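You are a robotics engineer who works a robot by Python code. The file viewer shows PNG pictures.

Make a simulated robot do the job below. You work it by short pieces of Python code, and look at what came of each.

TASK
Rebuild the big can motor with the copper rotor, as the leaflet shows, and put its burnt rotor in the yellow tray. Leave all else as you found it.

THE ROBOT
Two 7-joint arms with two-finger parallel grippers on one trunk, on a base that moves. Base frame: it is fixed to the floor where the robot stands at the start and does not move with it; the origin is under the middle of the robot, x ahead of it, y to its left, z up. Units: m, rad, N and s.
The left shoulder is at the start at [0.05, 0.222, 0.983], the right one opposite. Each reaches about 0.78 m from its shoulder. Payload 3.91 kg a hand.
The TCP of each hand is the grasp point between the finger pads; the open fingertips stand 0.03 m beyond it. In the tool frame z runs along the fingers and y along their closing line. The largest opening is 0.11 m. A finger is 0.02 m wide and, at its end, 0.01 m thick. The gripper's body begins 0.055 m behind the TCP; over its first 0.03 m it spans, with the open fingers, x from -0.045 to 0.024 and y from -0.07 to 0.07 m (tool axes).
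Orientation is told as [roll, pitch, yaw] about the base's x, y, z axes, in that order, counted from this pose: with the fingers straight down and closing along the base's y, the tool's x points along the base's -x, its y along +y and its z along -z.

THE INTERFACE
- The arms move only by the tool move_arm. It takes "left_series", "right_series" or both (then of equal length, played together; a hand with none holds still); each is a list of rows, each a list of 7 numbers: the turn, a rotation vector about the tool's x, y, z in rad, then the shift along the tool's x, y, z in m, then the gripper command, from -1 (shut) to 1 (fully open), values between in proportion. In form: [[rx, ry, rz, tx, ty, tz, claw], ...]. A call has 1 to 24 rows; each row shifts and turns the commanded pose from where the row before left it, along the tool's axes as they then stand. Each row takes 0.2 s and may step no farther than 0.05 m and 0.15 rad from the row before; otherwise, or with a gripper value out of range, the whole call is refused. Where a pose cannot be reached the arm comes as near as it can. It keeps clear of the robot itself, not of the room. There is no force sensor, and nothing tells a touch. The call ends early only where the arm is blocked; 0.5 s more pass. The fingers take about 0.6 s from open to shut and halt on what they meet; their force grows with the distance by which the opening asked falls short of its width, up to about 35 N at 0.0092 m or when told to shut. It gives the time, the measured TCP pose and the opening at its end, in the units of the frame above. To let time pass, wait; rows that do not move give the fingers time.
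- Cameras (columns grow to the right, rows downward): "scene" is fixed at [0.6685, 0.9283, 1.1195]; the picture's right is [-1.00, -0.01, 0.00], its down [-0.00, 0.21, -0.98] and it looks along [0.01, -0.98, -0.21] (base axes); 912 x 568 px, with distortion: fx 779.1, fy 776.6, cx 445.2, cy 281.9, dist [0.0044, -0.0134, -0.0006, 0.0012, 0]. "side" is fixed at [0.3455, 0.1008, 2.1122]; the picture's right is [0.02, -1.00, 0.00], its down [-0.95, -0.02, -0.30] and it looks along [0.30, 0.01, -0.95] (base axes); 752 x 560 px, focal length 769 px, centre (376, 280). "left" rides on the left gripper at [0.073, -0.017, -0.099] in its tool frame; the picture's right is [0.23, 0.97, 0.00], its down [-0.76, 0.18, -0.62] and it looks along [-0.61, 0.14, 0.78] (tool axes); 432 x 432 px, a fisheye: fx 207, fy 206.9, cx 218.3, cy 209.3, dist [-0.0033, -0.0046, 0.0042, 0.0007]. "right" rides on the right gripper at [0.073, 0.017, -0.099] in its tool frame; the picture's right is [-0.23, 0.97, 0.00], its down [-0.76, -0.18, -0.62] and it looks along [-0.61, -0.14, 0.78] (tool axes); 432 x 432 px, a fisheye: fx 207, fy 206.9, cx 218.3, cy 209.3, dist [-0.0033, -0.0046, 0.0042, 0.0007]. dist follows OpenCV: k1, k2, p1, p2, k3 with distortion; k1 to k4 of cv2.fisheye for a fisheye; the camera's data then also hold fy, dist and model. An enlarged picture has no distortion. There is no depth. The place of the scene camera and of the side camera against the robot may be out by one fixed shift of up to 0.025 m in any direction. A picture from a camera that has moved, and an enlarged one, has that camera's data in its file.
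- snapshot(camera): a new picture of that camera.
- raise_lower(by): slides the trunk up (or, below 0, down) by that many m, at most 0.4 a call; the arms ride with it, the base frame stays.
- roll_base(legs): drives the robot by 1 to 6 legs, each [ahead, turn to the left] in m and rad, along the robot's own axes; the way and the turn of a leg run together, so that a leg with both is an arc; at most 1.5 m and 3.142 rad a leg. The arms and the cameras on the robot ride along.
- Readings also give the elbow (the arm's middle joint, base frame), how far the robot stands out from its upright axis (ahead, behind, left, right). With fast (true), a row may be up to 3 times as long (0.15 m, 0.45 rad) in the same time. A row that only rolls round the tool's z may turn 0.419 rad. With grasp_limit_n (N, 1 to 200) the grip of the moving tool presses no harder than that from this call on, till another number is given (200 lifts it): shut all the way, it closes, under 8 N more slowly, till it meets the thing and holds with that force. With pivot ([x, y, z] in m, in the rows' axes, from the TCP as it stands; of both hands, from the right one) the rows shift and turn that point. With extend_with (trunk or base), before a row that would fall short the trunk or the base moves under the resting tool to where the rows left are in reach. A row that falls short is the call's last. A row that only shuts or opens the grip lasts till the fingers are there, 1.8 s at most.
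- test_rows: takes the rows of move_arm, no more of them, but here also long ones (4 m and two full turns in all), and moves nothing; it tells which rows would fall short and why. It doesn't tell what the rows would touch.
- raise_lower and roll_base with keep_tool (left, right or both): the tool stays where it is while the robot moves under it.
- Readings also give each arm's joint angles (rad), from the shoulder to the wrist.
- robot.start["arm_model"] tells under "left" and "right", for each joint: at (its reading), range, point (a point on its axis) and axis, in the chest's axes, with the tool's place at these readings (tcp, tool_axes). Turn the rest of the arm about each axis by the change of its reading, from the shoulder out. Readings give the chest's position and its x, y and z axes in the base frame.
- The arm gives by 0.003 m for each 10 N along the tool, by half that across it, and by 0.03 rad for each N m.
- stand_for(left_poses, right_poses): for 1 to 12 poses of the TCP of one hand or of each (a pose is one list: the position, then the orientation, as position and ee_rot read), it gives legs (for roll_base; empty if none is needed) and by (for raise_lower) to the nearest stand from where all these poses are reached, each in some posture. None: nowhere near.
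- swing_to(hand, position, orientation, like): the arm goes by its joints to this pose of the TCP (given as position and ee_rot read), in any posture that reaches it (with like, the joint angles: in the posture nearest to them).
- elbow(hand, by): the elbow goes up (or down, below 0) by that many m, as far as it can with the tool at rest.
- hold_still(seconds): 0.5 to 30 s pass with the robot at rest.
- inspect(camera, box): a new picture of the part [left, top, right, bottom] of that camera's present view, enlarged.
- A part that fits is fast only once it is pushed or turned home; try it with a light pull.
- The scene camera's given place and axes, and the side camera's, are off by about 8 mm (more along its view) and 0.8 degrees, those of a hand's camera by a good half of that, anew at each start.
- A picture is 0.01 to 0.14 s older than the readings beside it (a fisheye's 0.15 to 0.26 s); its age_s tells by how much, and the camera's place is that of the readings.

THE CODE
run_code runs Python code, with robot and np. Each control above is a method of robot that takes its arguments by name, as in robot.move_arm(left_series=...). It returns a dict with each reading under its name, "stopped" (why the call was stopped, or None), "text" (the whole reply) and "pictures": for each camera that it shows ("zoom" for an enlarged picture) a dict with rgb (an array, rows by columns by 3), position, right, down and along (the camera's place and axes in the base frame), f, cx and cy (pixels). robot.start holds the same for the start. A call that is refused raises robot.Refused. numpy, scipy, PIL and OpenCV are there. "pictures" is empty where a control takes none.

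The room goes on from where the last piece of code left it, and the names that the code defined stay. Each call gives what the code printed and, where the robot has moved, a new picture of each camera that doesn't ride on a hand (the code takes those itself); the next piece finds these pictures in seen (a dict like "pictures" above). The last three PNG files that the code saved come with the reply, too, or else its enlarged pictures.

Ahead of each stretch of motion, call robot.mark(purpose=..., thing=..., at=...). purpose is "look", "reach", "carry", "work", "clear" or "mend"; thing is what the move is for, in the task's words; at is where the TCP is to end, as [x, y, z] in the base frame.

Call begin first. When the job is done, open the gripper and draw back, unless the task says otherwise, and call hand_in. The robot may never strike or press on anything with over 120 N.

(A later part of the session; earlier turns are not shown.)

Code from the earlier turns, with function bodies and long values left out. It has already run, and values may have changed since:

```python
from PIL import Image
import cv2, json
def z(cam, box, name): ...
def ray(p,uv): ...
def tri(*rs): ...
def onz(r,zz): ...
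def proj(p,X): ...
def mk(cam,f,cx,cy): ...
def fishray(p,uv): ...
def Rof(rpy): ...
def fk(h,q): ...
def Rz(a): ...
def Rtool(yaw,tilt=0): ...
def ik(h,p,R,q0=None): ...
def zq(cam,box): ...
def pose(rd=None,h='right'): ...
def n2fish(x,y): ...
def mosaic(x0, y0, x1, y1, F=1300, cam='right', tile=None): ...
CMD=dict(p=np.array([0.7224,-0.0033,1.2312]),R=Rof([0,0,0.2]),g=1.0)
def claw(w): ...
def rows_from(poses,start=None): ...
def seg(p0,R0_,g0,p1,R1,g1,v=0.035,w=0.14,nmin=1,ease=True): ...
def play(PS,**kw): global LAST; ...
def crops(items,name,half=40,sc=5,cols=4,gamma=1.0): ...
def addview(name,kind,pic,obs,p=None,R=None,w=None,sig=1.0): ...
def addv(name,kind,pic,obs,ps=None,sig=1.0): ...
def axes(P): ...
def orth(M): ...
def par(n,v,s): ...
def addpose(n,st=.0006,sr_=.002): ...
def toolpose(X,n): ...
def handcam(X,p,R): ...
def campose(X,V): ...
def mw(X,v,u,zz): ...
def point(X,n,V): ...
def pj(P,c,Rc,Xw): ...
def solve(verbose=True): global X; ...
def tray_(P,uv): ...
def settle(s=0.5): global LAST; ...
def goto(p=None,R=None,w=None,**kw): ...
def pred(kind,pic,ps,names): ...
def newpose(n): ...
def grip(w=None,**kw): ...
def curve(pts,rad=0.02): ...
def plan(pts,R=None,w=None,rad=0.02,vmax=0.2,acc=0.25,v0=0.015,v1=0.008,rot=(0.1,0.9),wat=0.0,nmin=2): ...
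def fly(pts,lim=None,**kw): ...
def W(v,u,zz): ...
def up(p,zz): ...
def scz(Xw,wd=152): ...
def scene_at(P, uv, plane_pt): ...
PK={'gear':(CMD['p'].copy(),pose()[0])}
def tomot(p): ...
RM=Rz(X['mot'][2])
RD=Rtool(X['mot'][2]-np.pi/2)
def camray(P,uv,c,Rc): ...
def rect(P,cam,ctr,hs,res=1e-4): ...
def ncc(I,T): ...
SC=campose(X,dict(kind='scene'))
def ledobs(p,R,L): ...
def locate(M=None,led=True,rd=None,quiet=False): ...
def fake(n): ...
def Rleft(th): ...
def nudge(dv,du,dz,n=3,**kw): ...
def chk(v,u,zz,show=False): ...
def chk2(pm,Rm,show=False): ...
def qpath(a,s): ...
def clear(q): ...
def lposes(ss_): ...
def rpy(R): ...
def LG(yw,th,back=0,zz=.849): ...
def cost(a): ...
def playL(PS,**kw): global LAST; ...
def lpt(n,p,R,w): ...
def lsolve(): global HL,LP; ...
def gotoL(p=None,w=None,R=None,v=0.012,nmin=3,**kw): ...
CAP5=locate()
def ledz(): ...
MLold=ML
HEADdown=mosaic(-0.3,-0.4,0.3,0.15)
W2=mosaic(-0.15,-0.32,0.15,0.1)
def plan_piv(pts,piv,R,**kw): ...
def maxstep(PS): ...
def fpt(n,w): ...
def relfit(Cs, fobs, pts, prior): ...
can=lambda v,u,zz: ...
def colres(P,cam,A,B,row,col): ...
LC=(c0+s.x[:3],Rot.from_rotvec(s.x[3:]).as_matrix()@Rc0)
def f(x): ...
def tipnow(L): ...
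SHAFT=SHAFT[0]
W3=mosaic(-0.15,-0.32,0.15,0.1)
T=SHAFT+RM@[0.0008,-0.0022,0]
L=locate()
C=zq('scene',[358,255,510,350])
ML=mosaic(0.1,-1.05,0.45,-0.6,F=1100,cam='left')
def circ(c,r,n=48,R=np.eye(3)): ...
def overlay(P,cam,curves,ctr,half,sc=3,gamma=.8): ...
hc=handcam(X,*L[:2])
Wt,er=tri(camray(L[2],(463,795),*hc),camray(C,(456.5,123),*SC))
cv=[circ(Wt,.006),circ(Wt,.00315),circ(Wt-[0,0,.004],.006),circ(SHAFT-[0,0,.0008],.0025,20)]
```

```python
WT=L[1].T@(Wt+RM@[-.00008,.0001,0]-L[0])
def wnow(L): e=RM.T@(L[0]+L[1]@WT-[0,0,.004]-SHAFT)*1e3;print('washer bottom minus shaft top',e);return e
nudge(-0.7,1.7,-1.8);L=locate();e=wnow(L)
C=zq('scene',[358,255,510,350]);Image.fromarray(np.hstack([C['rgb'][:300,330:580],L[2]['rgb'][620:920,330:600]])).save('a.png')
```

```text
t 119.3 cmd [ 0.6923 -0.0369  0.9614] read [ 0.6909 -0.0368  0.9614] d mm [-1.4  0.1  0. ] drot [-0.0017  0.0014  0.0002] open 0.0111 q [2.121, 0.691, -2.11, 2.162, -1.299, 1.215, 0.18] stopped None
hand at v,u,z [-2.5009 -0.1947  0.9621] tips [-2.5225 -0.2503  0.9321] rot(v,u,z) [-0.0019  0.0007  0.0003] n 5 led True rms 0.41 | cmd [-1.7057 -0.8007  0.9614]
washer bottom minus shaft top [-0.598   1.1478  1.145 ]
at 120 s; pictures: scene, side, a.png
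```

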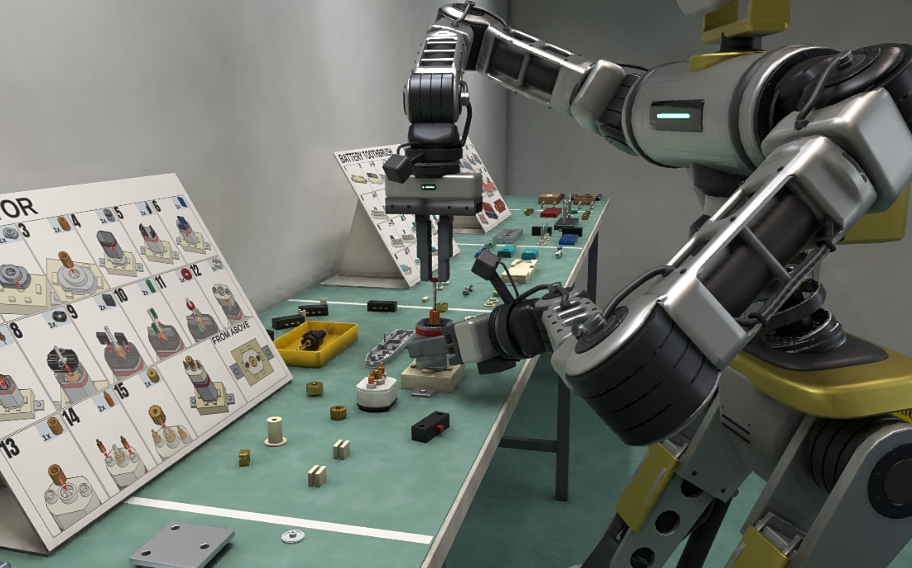

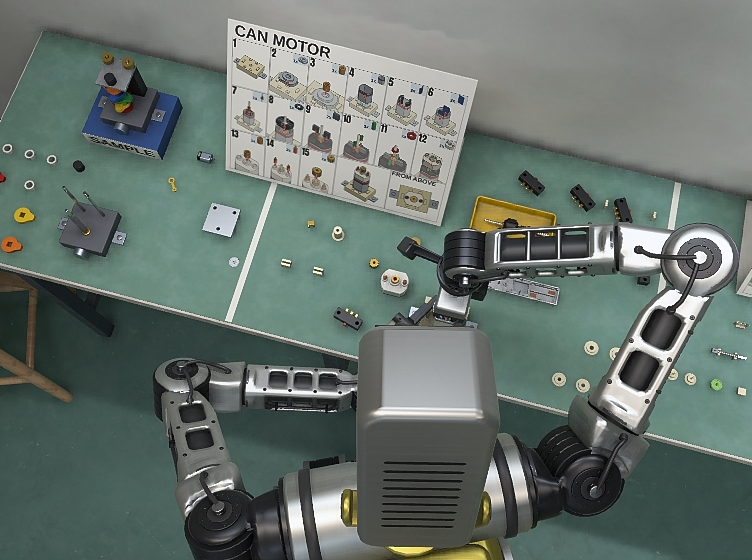

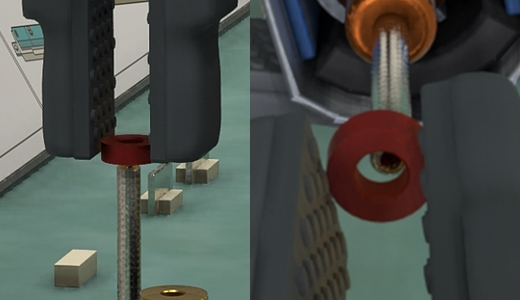

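```python
p1=CMD['p']+RM@[.00035,-.0012,0]
play([(p1,RD,-1.),(p1,RD,-1.)]+[(p1+[0,0,-d*1e-3],RD,-1.) for d in(1,2,3.2,4.6,6)]);settle()
L=locate();e=wnow(L)
C=zq('scene',[358,255,510,350]);Image.fromarray(np.hstack([C['rgb'][50:350,330:580],L[2]['rgb'][620:920,330:600]])).save('a.png')
```

```text
t 121.7 cmd [ 0.6924 -0.0382  0.9554] read [ 0.6909 -0.0386  0.9576] d mm [-1.5 -0.4  2.2] drot [-0.0017  0.0014  0.0002] open 0.0111 q [2.11, 0.695, -2.117, 2.166, -1.316, 1.206, 0.183] stopped None
hand at v,u,z [-2.065 -1.728  0.957] tips [-2.0614 -1.7776  0.927 ] rot(v,u,z) [-0.0017 -0.0001  0.0004] n 5 led True rms 0.44 | cmd [-1.3557 -2.0007  0.9554]
washer bottom minus shaft top [-0.1391 -0.3801 -4.0118]
at 122 s; pictures: scene, side, a.png
```

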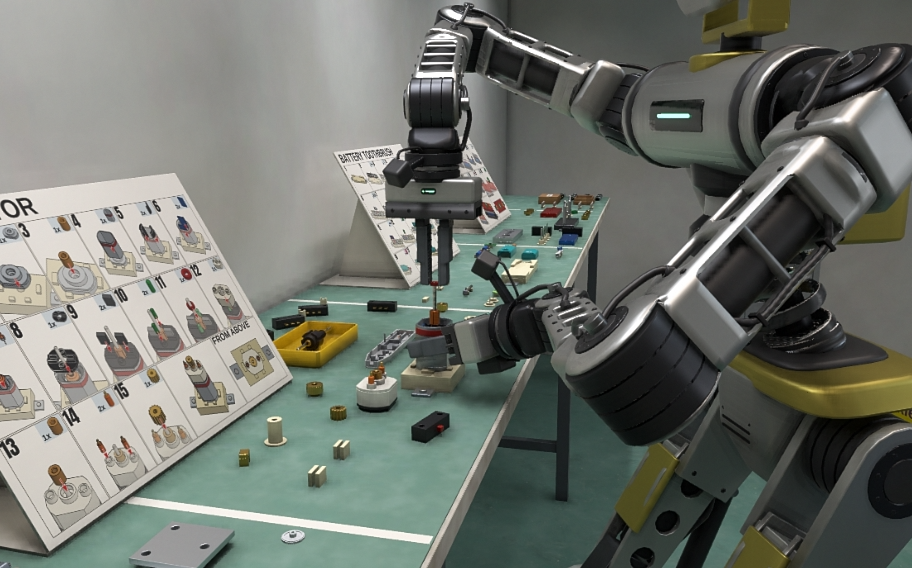

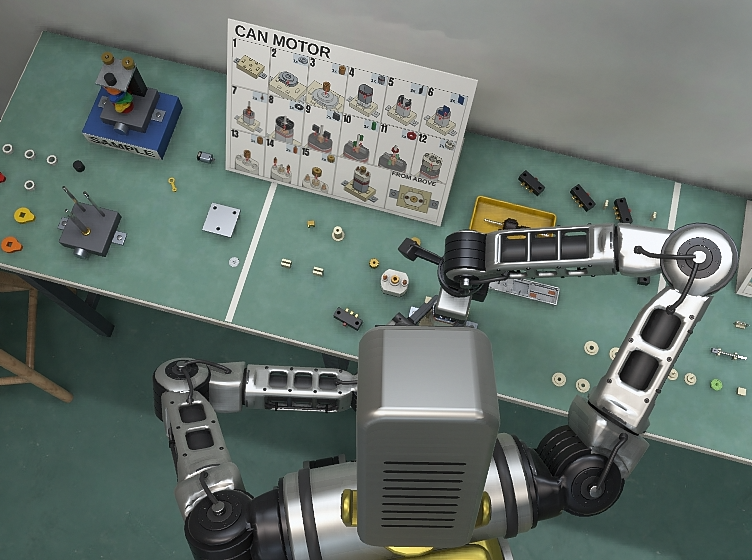

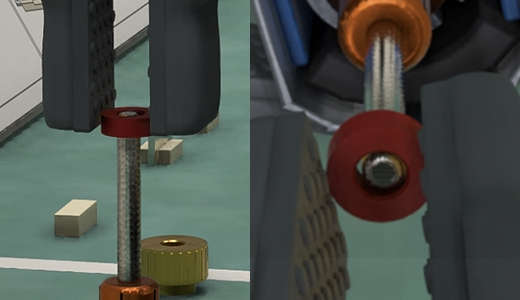

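```python
p1=CMD['p']+RM@[.0003,-.0001,-.01]
fly([p1,up(p1,0.9245)],rad=.003,acc=.1,vmax=.05,v0=.01,v1=.006);settle()
L=locate();e=wnow(L);print(tomot(L[0]+L[1]@WT))
C=zq('scene',[358,270,510,365]);hc=handcam(X,*L[:2])
Wt=L[0]+L[1]@WT
Image.fromarray(np.hstack([overlay(L[2],hc,[],Wt,80),overlay(C,SC,[],Wt-[0,0,.003],48,5)])).save('a.png')
```

```text
6 rows
t 123.7 cmd [ 0.6927 -0.0383  0.9245] read [ 0.6894 -0.0388  0.9266] d mm [-3.3 -0.5  2.1] drot [-0.0017  0.0014  0.0002] open 0.0111 q [2.056, 0.67, -2.175, 2.169, -1.4, 1.134, 0.218] stopped None
hand at v,u,z [-2.8923 -1.8754  0.9257] tips [-2.9165 -1.9331  0.8957] rot(v,u,z) [-0.0019  0.0008  0.0005] n 5 led True rms 0.37 | cmd [-1.0557 -2.1007  0.9245]
washer bottom minus shaft top [ -0.9919  -0.5348 -35.2713]
[-2.7976 -0.8356  0.8982]
at 124 s; pictures: scene, side, a.png
```

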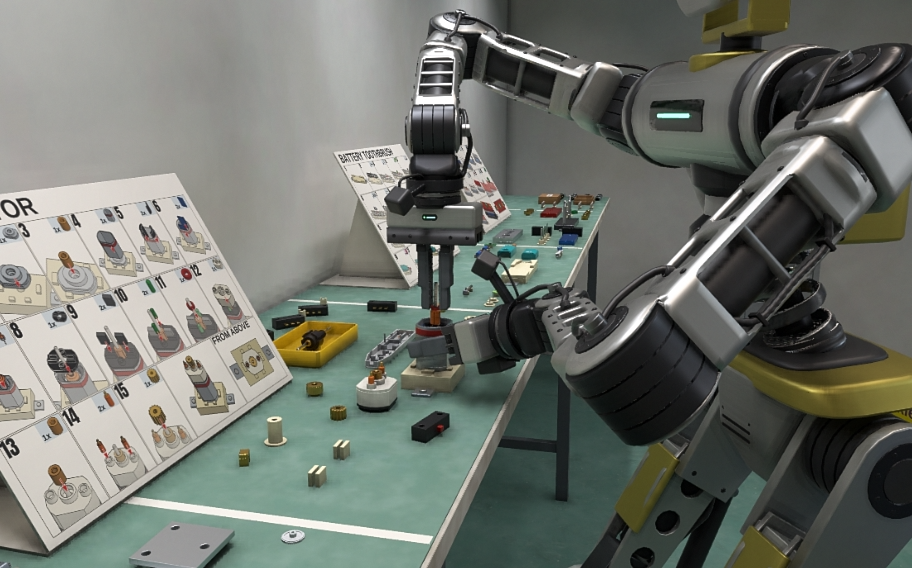

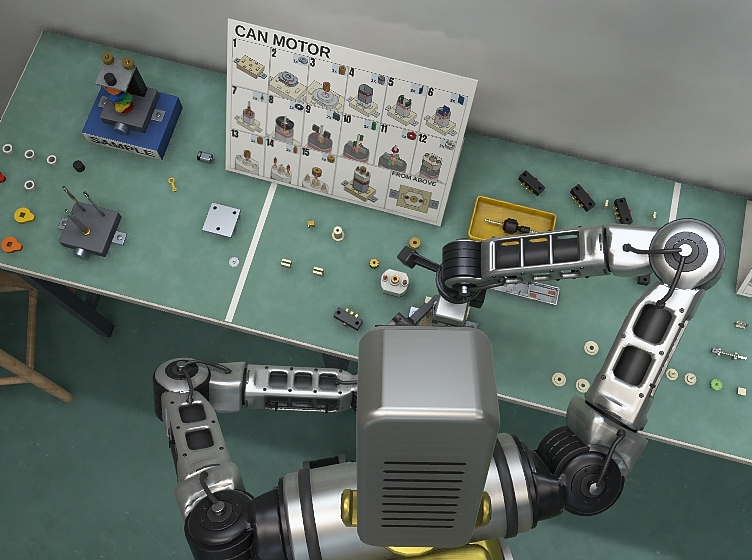

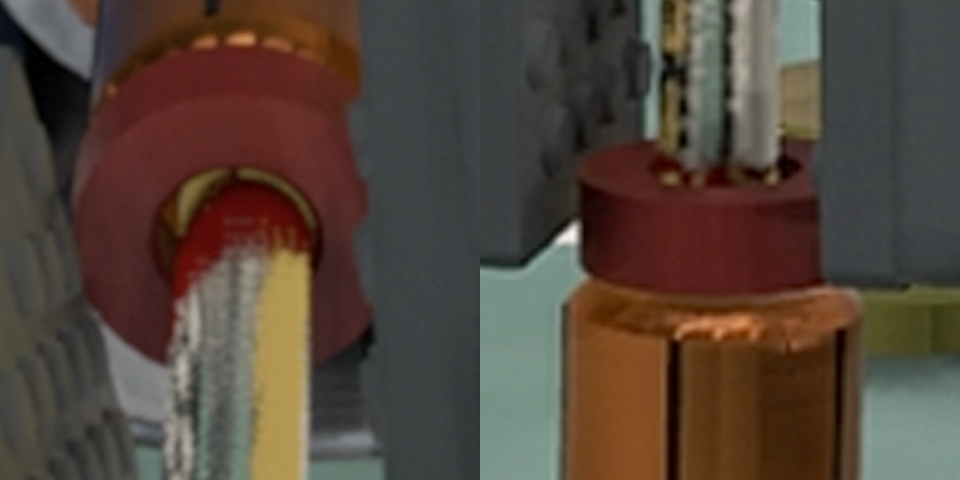

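```python
nudge(0.6,0.2,-0.6)
L=locate();print(tomot(L[0]+L[1]@WT))
C=zq('scene',[358,270,510,365]);hc=handcam(X,*L[:2])
Wt=L[0]+L[1]@WT
Image.fromarray(np.hstack([overlay(L[2],hc,[],Wt,80),overlay(C,SC,[],Wt-[0,0,.003],48,5),C['rgb'][:480,330:600]])).save('a.png')
```

```text
t 125.0 cmd [ 0.6933 -0.0383  0.9239] read [ 0.692  -0.0383  0.9247] d mm [-1.3 -0.   0.8] drot [-0.0017  0.0014  0.0002] open 0.0111 q [2.053, 0.67, -2.175, 2.166, -1.401, 1.133, 0.215] stopped None
hand at v,u,z [-1.8976 -1.6165  0.9248] tips [-1.9082 -1.6694  0.8948] rot(v,u,z) [-0.0018  0.0004  0.0005] n 5 led True rms 0.42 | cmd [-0.4557 -1.9007  0.9239]
[-1.7905 -0.5723  0.8972]
at 126 s; pictures: scene, side, a.png
```

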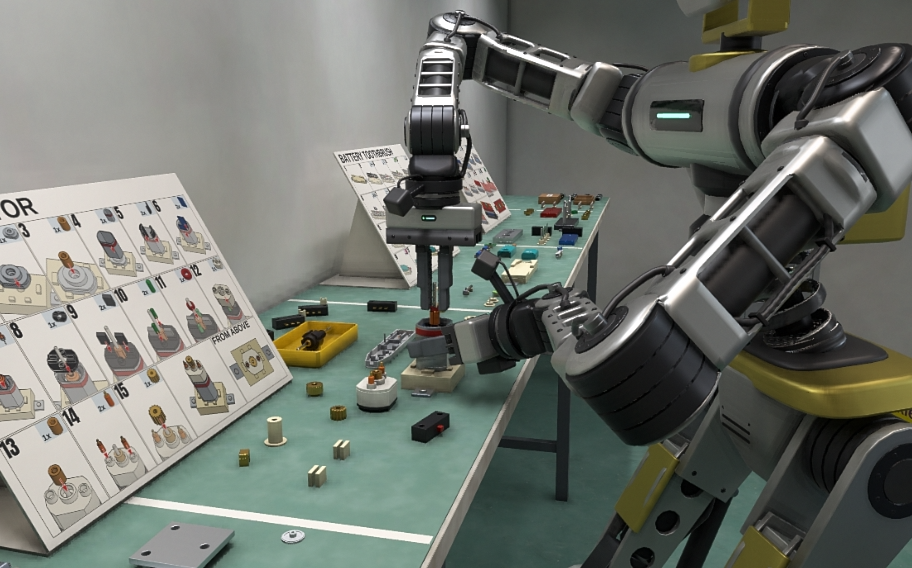

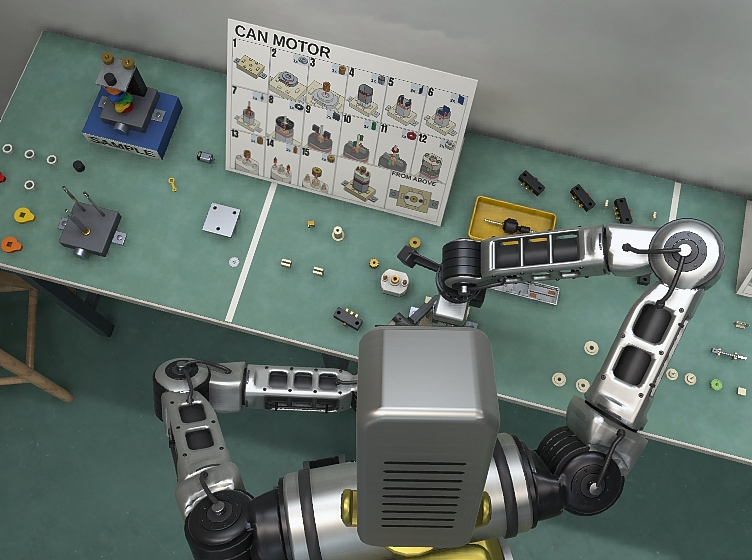

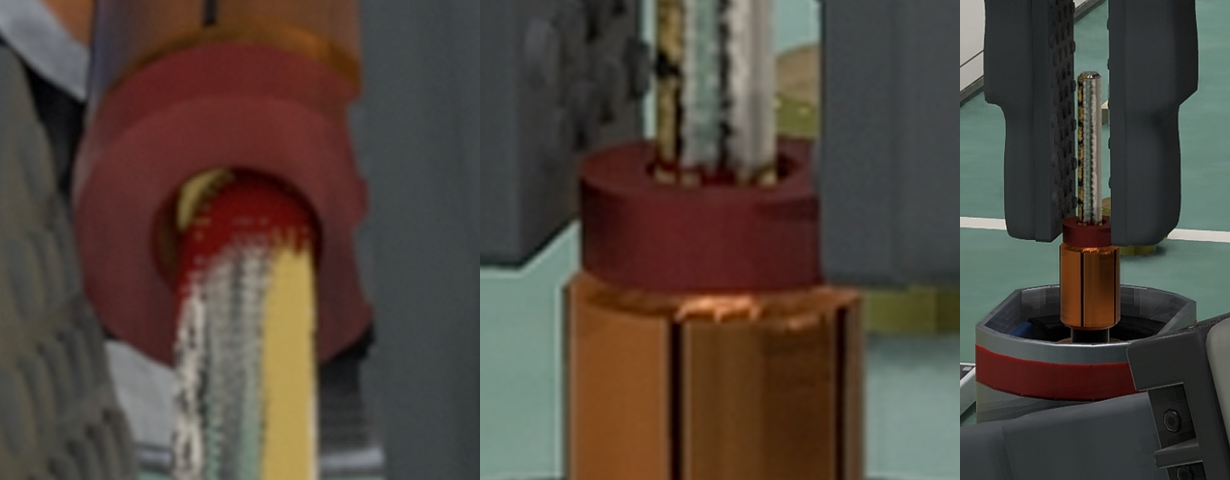

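```python
robot.mark(purpose='clear',thing='red washer',at=list(CMD['p']))
grip(0.026)
T=PK['head'][0]
robot.mark(purpose='reach',thing='cap and brush plate of the can motor',at=list(T))
fly([up(CMD['p'],0.99),up(T,0.96),up(T,0.8404)],rad=[0.02,0.04],acc=0.25,v0=0.03,w=0.054,wat=0.15);settle()
q=ledz();H3=mosaic(-0.3,-0.4,0.3,0.15);CW2=zq('scene',[358,270,510,365]);MLw=mosaic(-0.3,-0.85,0.4,0.1,F=900,cam='left')
Image.fromarray(np.hstack([HEADdown['rgb'],H3['rgb']])).save('a.png');Image.fromarray(np.hstack([MLold['rgb'][:572],MLw['rgb'][:572],CW2['rgb'][:,380:600]])).save('b.png')
```

```text
t 126.1 cmd [ 0.6933 -0.0383  0.9239] read [ 0.692  -0.0383  0.9247] d mm [-1.3 -0.   0.8] drot [-0.0017  0.0014  0.0002] open 0.0265 q [2.053, 0.67, -2.175, 2.166, -1.401, 1.133, 0.215] stopped None
12 rows
t 128.9 cmd [0.7587 0.0506 0.8404] read [0.7583 0.0494 0.8424] d mm [-0.4 -1.2  2. ] drot [-0.0022 -0.0005  0.0002] open 0.0545 q [1.768, 0.319, -2.171, 1.667, -1.41, 1.026, 0.119] stopped None
by LED [42.8374 98.6336  0.8412] reading [41.613  98.6336  0.8424] cmd [ 42.     100.       0.8404]
at 129 s; pictures: scene, side, a.png, b.png
```

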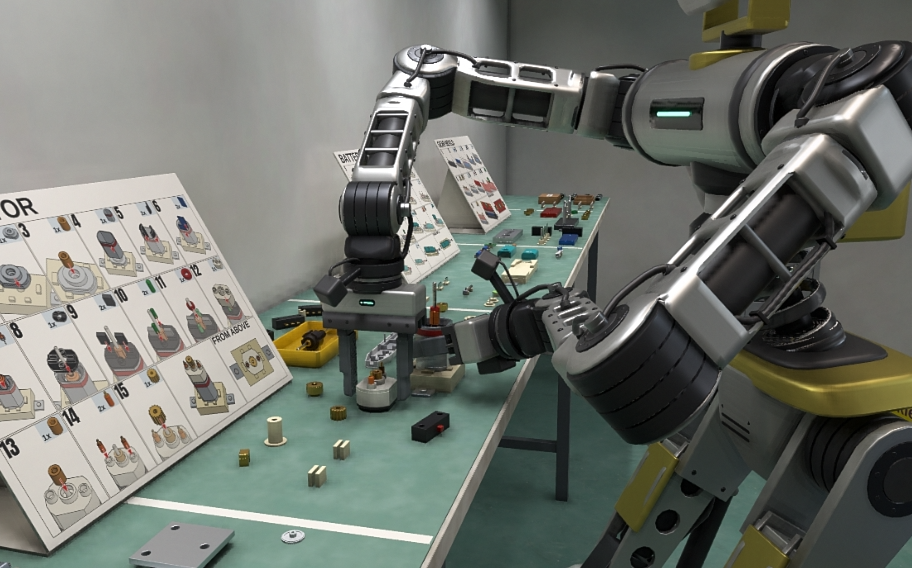

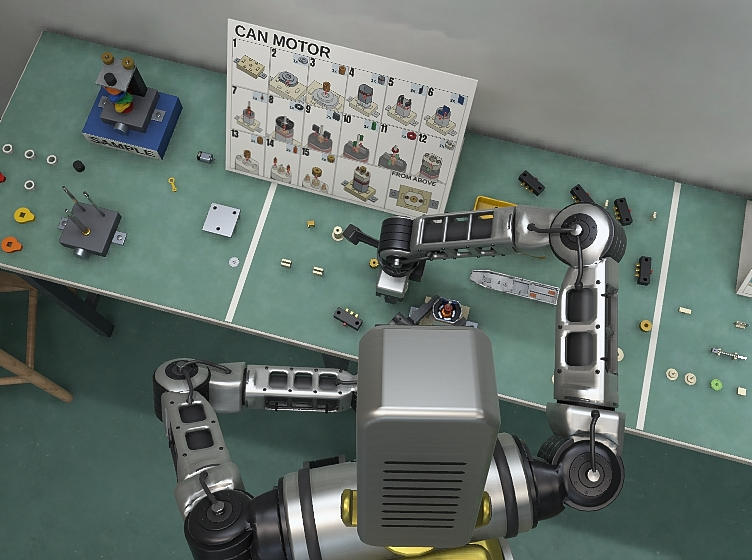

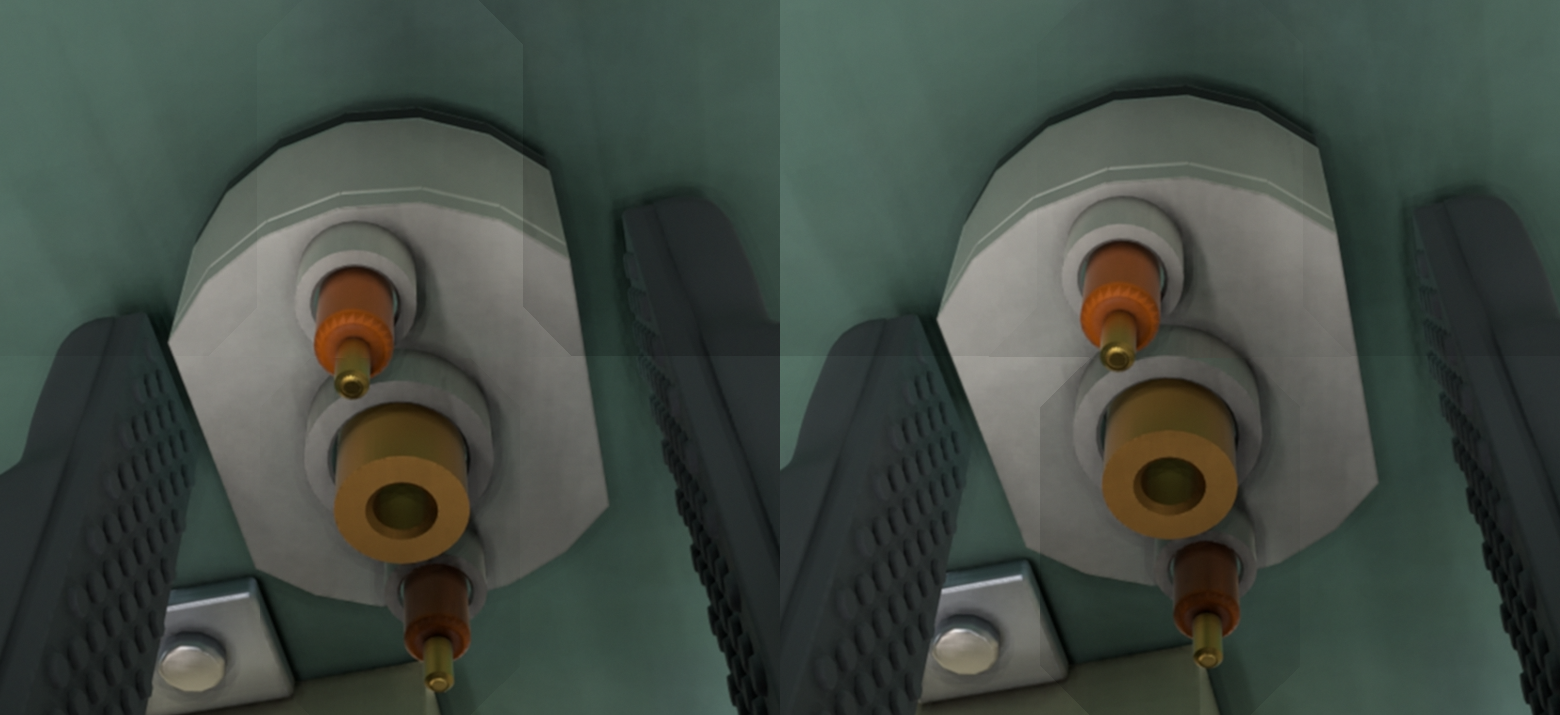

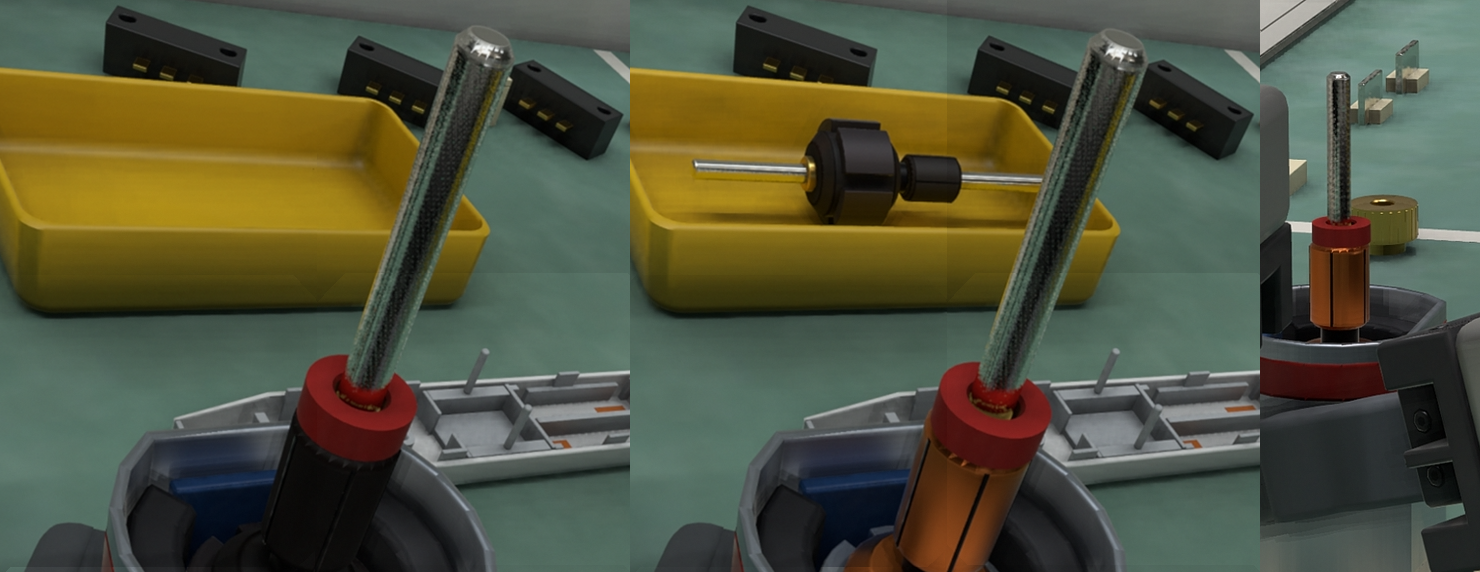

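```python
goto(CMD['p']+RM@[-.0003,.001,-.0005],nmin=2)
grip(grasp_limit_n=33)
SHAFT=tri(camray(MLw,(490.5,39),*LC),camray(CW2,(459,72.5),*SC));print(tomot(SHAFT[0]),SHAFT[1]);SHAFT=SHAFT[0]
T=SHAFT+RM@[0.0008,-0.0008,0]
robot.mark(purpose='carry',thing='cap and brush plate of the can motor',at=list(up(T,0.9135)))
PS=plan([up(CMD['p'],0.96),up(T+RM@[.012,.03,0],0.997),up(T,0.992),up(T,0.974)],rad=[0.04,0.025,0.008],acc=0.2)
for p_,R_,g in PS: print(np.round(tomot(p_+R_@[0,0,.04]),3),end=' ')
```

```text
t 130.1 cmd [0.7586 0.0517 0.8399] read [0.7568 0.0504 0.8403] d mm [-1.8 -1.3  0.4] drot [-0.0022 -0.0005  0.0002] open 0.0545 q [1.765, 0.314, -2.171, 1.665, -1.412, 1.025, 0.124] stopped None
t 130.9 cmd [0.7586 0.0517 0.8399] read [0.7567 0.0504 0.8401] d mm [-1.9 -1.3  0.2] drot [-0.0022 -0.0005  0.0002] open 0.0393 q [1.765, 0.314, -2.171, 1.665, -1.412, 1.025, 0.124] stopped None
[-2.0785  0.1944  0.9296] [2.616330236507422e-05, 2.6163302365407255e-05]
[ 41.7   101.      0.806] [ 41.7   101.      0.819] [ 41.7   101.      0.839] [ 41.7   101.      0.867] [40.637 98.543  0.9  ] [33.681 82.463  0.927] [23.922 59.906  0.941] [15.104 39.443  0.951] [ 7.486 21.224  0.955] [1.545 6.453 0.953] [-1.255 -0.548  0.945] [-1.278 -0.606  0.938] [-1.278 -0.606  0.934]
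at 131 s; pictures: scene, side
```

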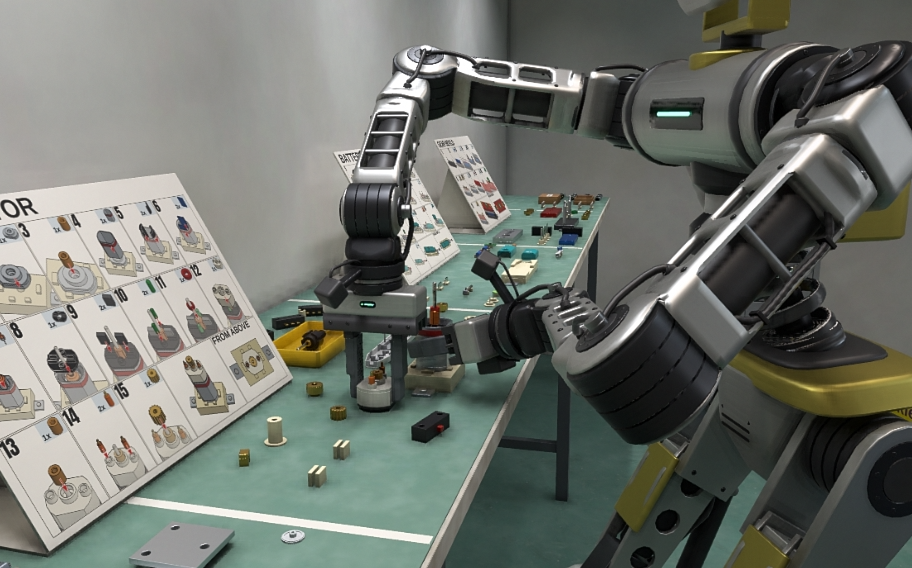

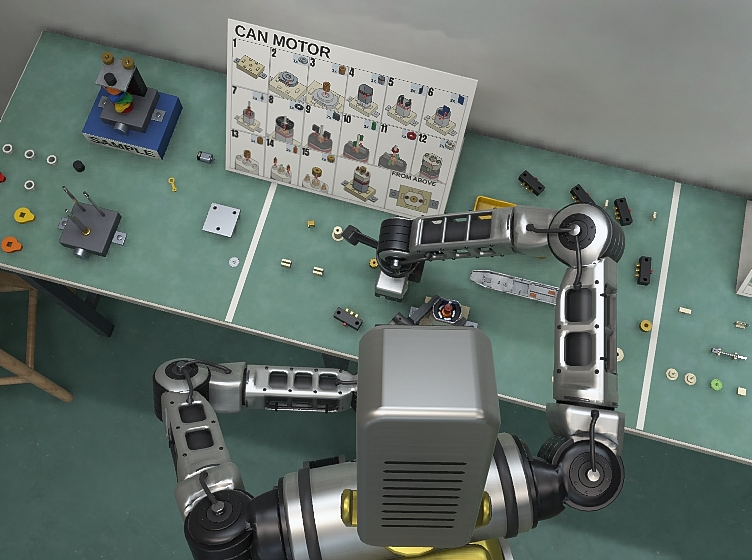

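```python
fly([up(CMD['p'],0.96),up(T+RM@[.012,.03,0],0.997),up(T,0.992),up(T,0.951)],rad=[0.04,0.025,0.008],acc=0.2,v1=.004);settle()
L=locate();C=zq('scene',[358,255,510,350]);ML=mosaic(-0.3,-1.0,0.5,0.1,F=900,cam='left')
hc=handcam(X,*L[:2])
# head model from its seated state (origin: axis at the cap's top face)
def outline(zz,r=.025,hw=.02):
    a=np.radians([-53.13,-36,-18,0,18,36,53.13]);q=np.c_[r*np.sin(a),r*np.cos(a)];q=np.r_[q,-q,q[:1]]
    return np.concatenate([np.c_[np.linspace(q[i],q[i+1],4 if np.linalg.norm(q[i]-q[i+1])<.01 else 12),np.full(4 if np.linalg.norm(q[i]-q[i+1])<.01 else 12,zz)] for i in range(len(q)-1)])
Image.fromarray(np.hstack([CAP5[2]['rgb'][500:,180:750],L[2]['rgb'][500:,180:750]])).save('a.png');Image.fromarray(np.hstack([C['rgb'][:,250:700],ML['rgb'][200:772]])).save('b.png')
```

```text
13 rows
t 133.9 cmd [ 0.6928 -0.0368  0.951 ] read [ 0.6909 -0.0366  0.9514] d mm [-1.9  0.2  0.4] drot [-0.0017  0.0014  0.0002] open 0.0393 q [2.094, 0.689, -2.122, 2.168, -1.333, 1.196, 0.194] stopped None
hand at v,u,z [-2.7398 -0.6957  0.9516] tips [-2.7268 -0.7579  0.9216] rot(v,u,z) [-0.0021 -0.0004  0.0004] n 5 led True rms 0.46 | cmd [-1.2785 -0.6056  0.951 ]
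at 134 s; pictures: scene, side, a.png, b.png
```

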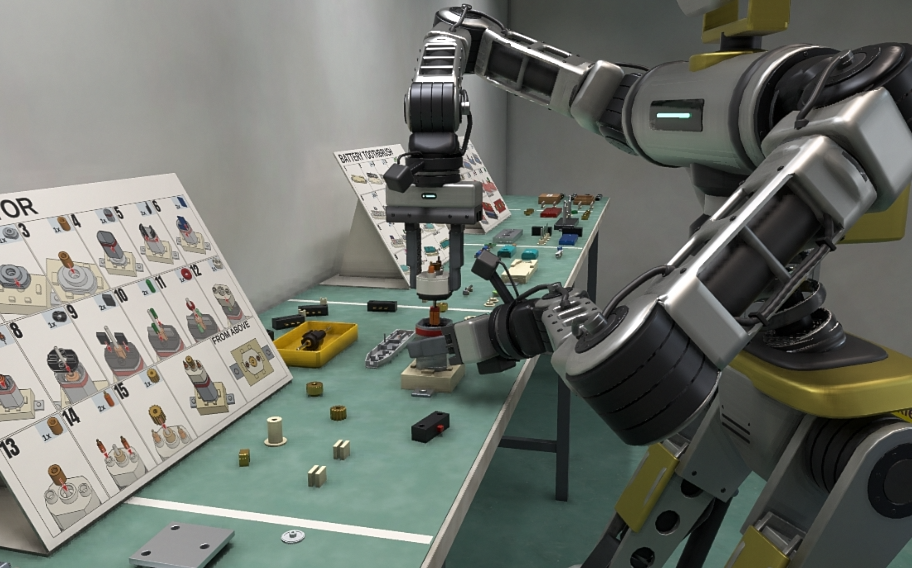

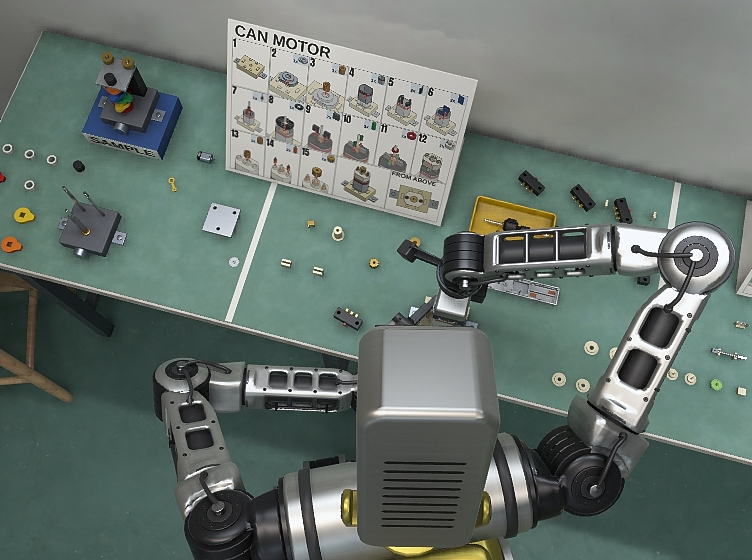

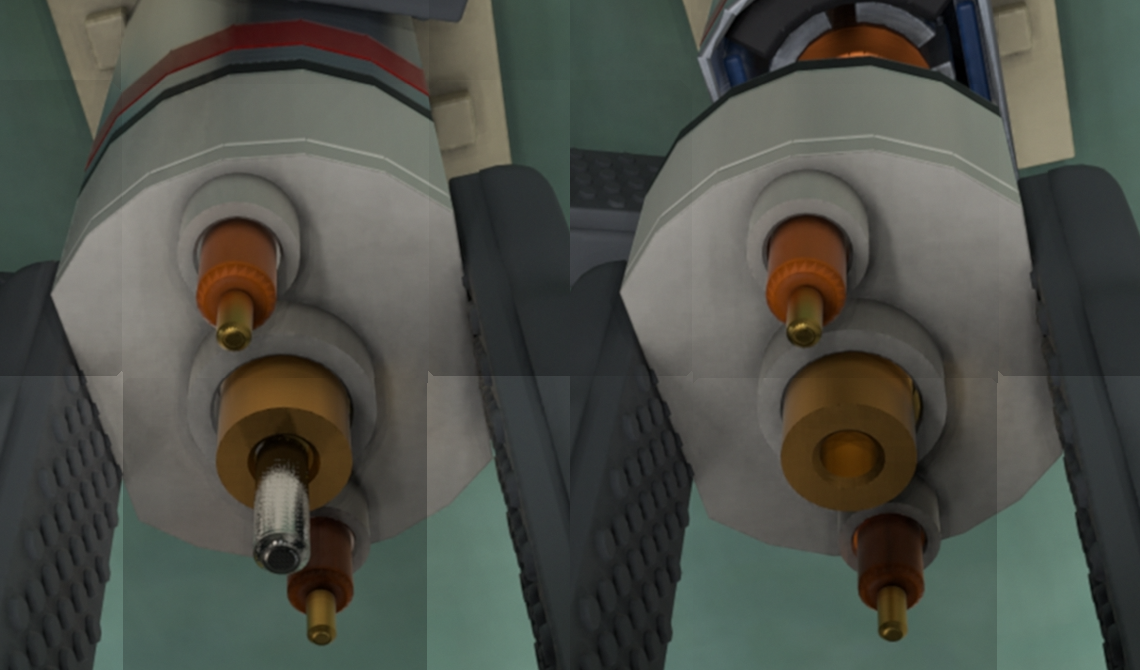

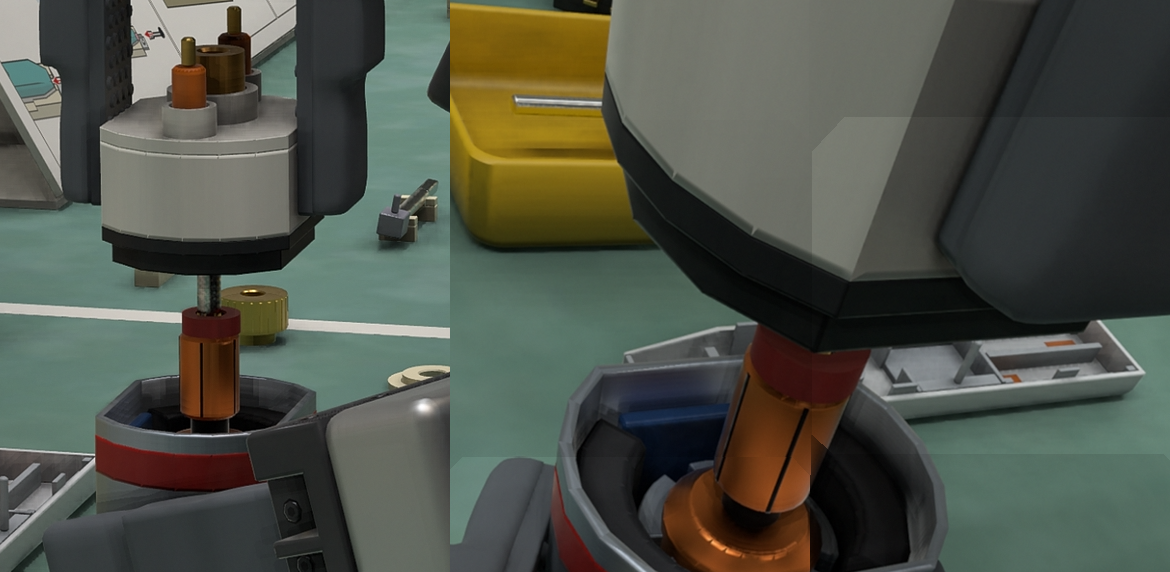

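```python
robot.mark(purpose='work',thing='cap and brush plate of the can motor',at=list(up(T,0.9135)))
nudge(0.9,0,-3.5,n=3);L=locate()
C=zq('scene',[358,255,510,350]);Image.fromarray(np.hstack([C['rgb'][:,250:700],L[2]['rgb'][550:1122,180:750]])).save('b.png')
```

```text
t 135.4 cmd [ 0.6937 -0.0371  0.9475] read [ 0.6927 -0.0366  0.9486] d mm [-1.   0.5  1.1] drot [-0.0022 -0.0005  0.0002] open 0.0393 q [2.087, 0.688, -2.126, 2.162, -1.342, 1.19, 0.192] stopped None
hand at v,u,z [-1.4884 -0.3652  0.9488] tips [-1.4642 -0.4262  0.9188] rot(v,u,z) [-0.002  -0.0008  0.0001] n 5 led True rms 0.29 | cmd [-0.3785 -0.6056  0.9475]
at 136 s; pictures: scene, side, b.png
```

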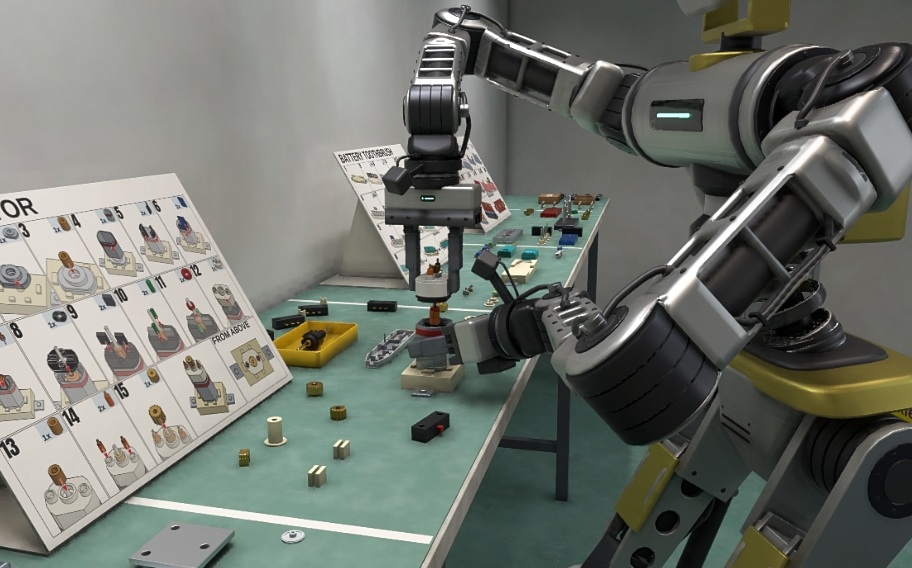

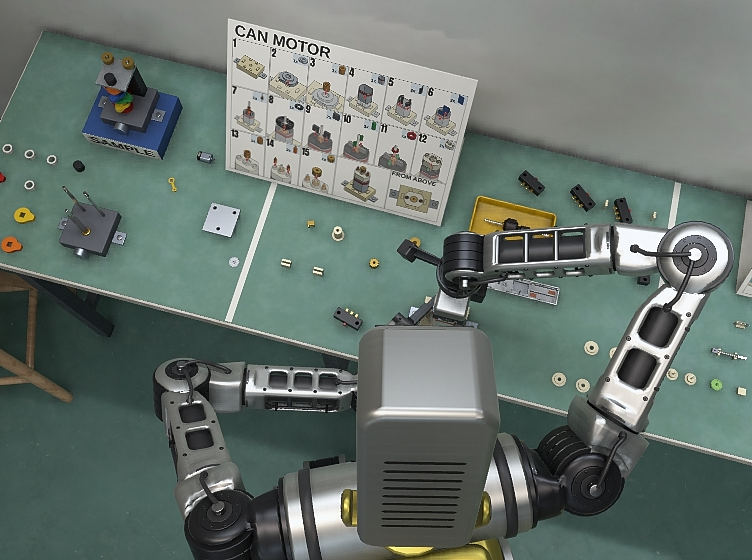

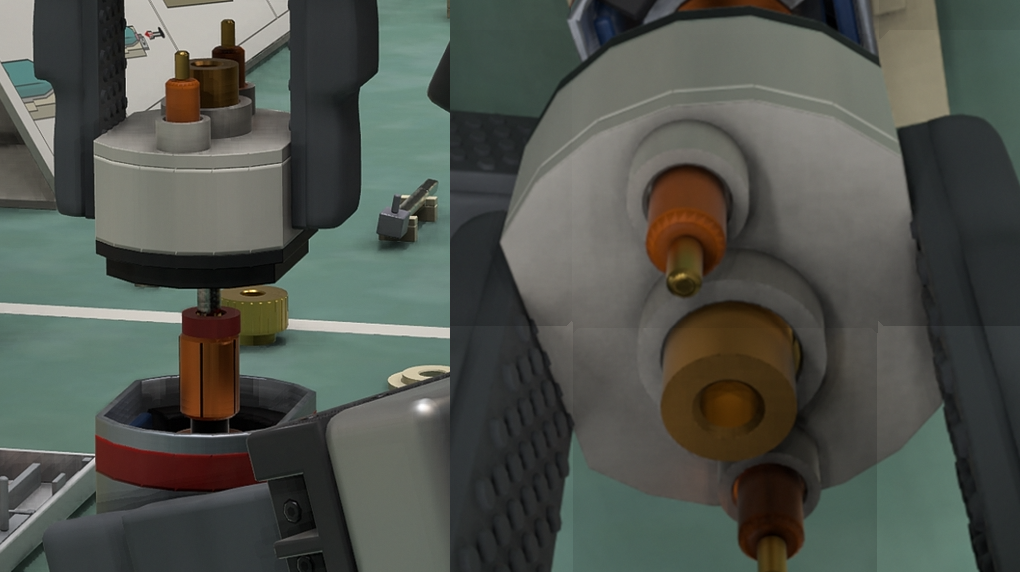

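```python
nudge(0,-0.1,-11,n=8);L=locate()
C=zq('scene',[358,255,510,350]);Image.fromarray(np.hstack([C['rgb'][:,250:700],L[2]['rgb'][550:1122,180:750]])).save('b.png')
```

```text
t 138.0 cmd [ 0.6936 -0.0371  0.9365] read [ 0.6929 -0.0361  0.9375] d mm [-0.7  1.   1. ] drot [-0.0022 -0.0005  0.0002] open 0.0393 q [2.059, 0.679, -2.14, 2.161, -1.375, 1.169, 0.206] stopped None
hand at v,u,z [-1.4261  0.369   0.9369] tips [-1.3968  0.31    0.9069] rot(v,u,z) [-0.002  -0.001   0.0002] n 5 led True rms 0.37 | cmd [-0.3785 -0.7056  0.9365]
at 139 s; pictures: scene, side, b.png
```

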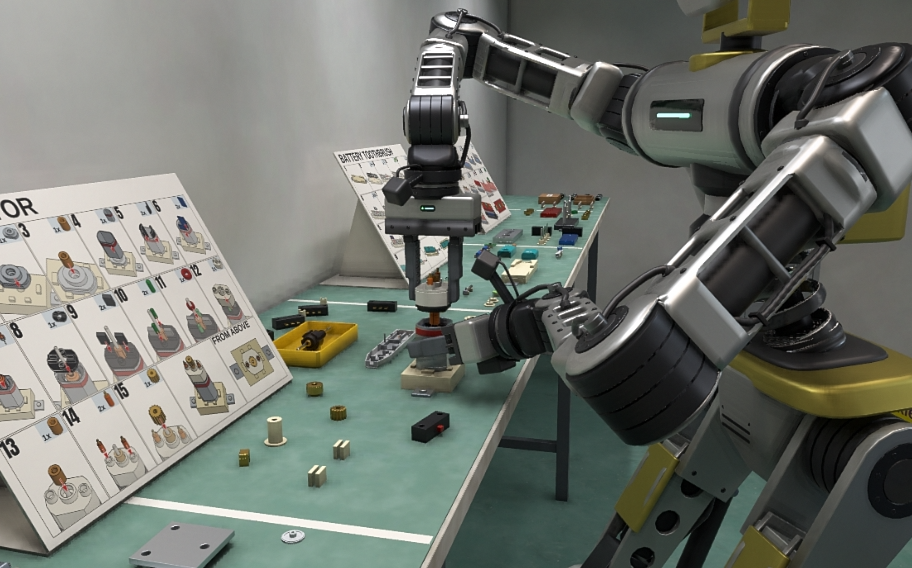

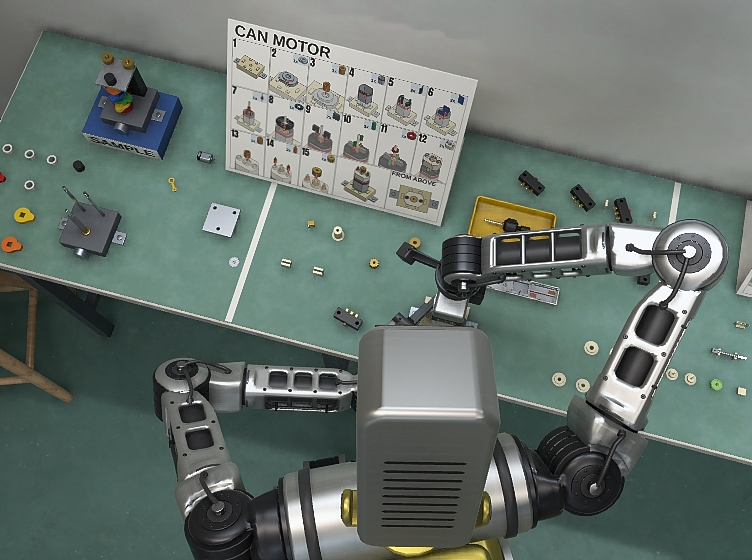

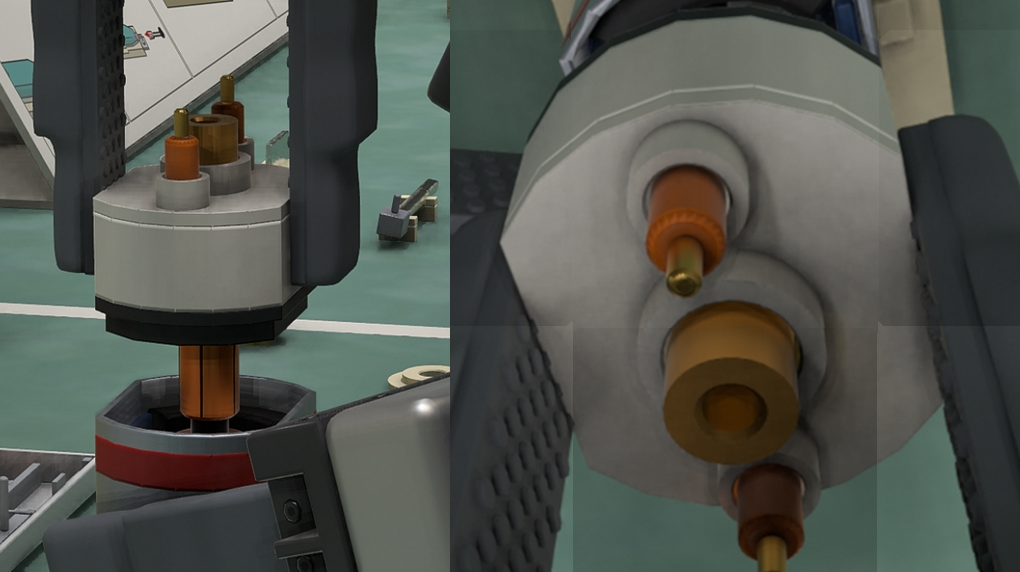

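```python
nudge(0.1,-0.9,-2.5,n=3);L=locate()
C=zq('scene',[358,255,510,350]);Image.fromarray(np.hstack([C['rgb'][100:500,250:700],L[2]['rgb'][700:1100,250:700]])).save('b.png')
```

```text
t 139.4 cmd [ 0.6935 -0.038   0.934 ] read [ 0.6924 -0.0383  0.934 ] d mm [-1.1 -0.3  0. ] drot [-0.0022 -0.0005  0.0002] open 0.0393 q [2.056, 0.682, -2.143, 2.162, -1.382, 1.166, 0.206] stopped None
hand at v,u,z [-0.8871 -0.617   0.9346] tips [-0.863  -0.6757  0.9046] rot(v,u,z) [-0.002  -0.0008  0.0001] n 5 led True rms 0.21 | cmd [-0.2785 -1.6056  0.934 ]
at 140 s; pictures: scene, side, b.png
```

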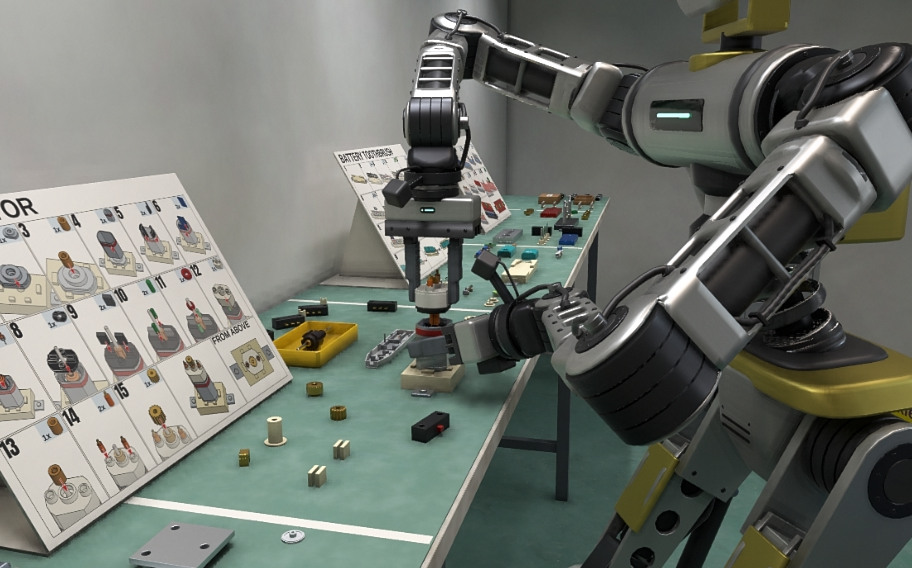

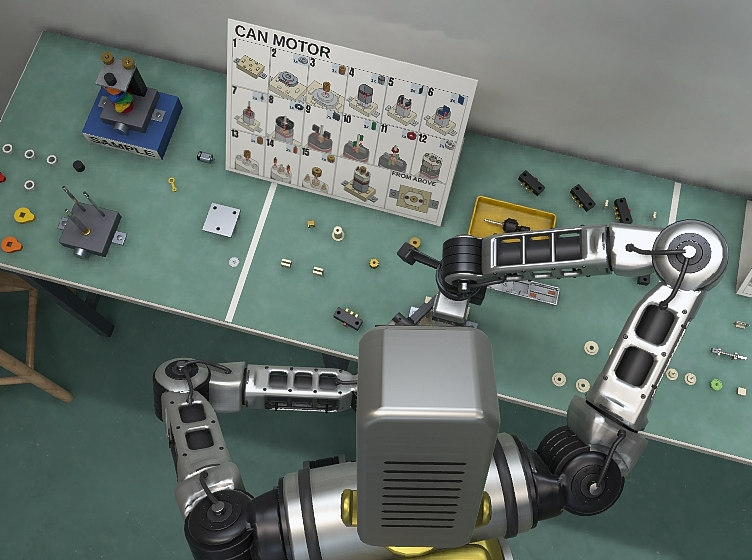

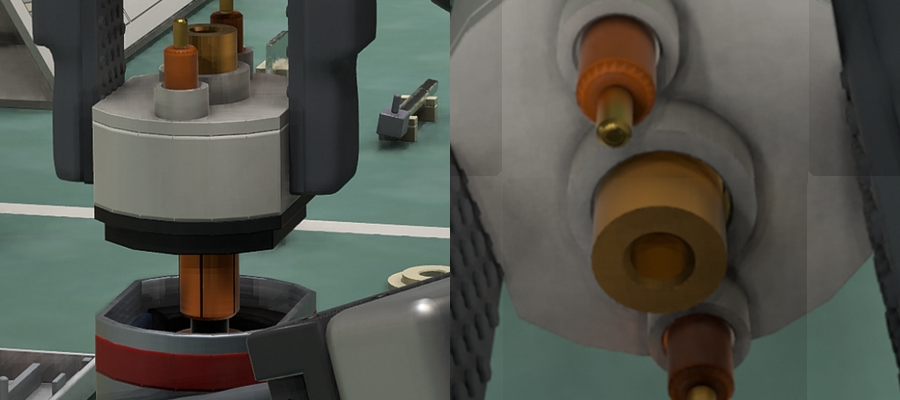

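```python
p1=CMD['p']+RM@[-.0003,-.0001,-.001]
play([(p1+[0,0,-d*1e-3],RD,-1.) for d in np.linspace(0,13,11)]);settle();L=locate()
C=zq('scene',[358,255,510,350]);ML=mosaic(-0.3,-0.85,0.4,0.1,F=900,cam='left');Image.fromarray(np.hstack([C['rgb'][:,250:700],L[2]['rgb'][500:1072,180:750],ML['rgb'][200:772,50:550]])).save('b.png')
```

```text
t 142.3 cmd [ 0.6932 -0.0381  0.92  ] read [ 0.6891 -0.0375  0.919 ] d mm [-4.1  0.6 -1. ] drot [-0.0012  0.0034 -0.0028] open 0.0393 q [2.037, 0.663, -2.18, 2.168, -1.421, 1.124, 0.229] stopped None
hand at v,u,z [-3.4265 -0.9313  0.9197] tips [-3.419  -1.0166  0.8897] rot(v,u,z) [-0.0028 -0.0002 -0.0015] n 4 led True rms 0.42 | cmd [-0.5785 -1.7056  0.92  ]
at 143 s; pictures: scene, side, b.png
```

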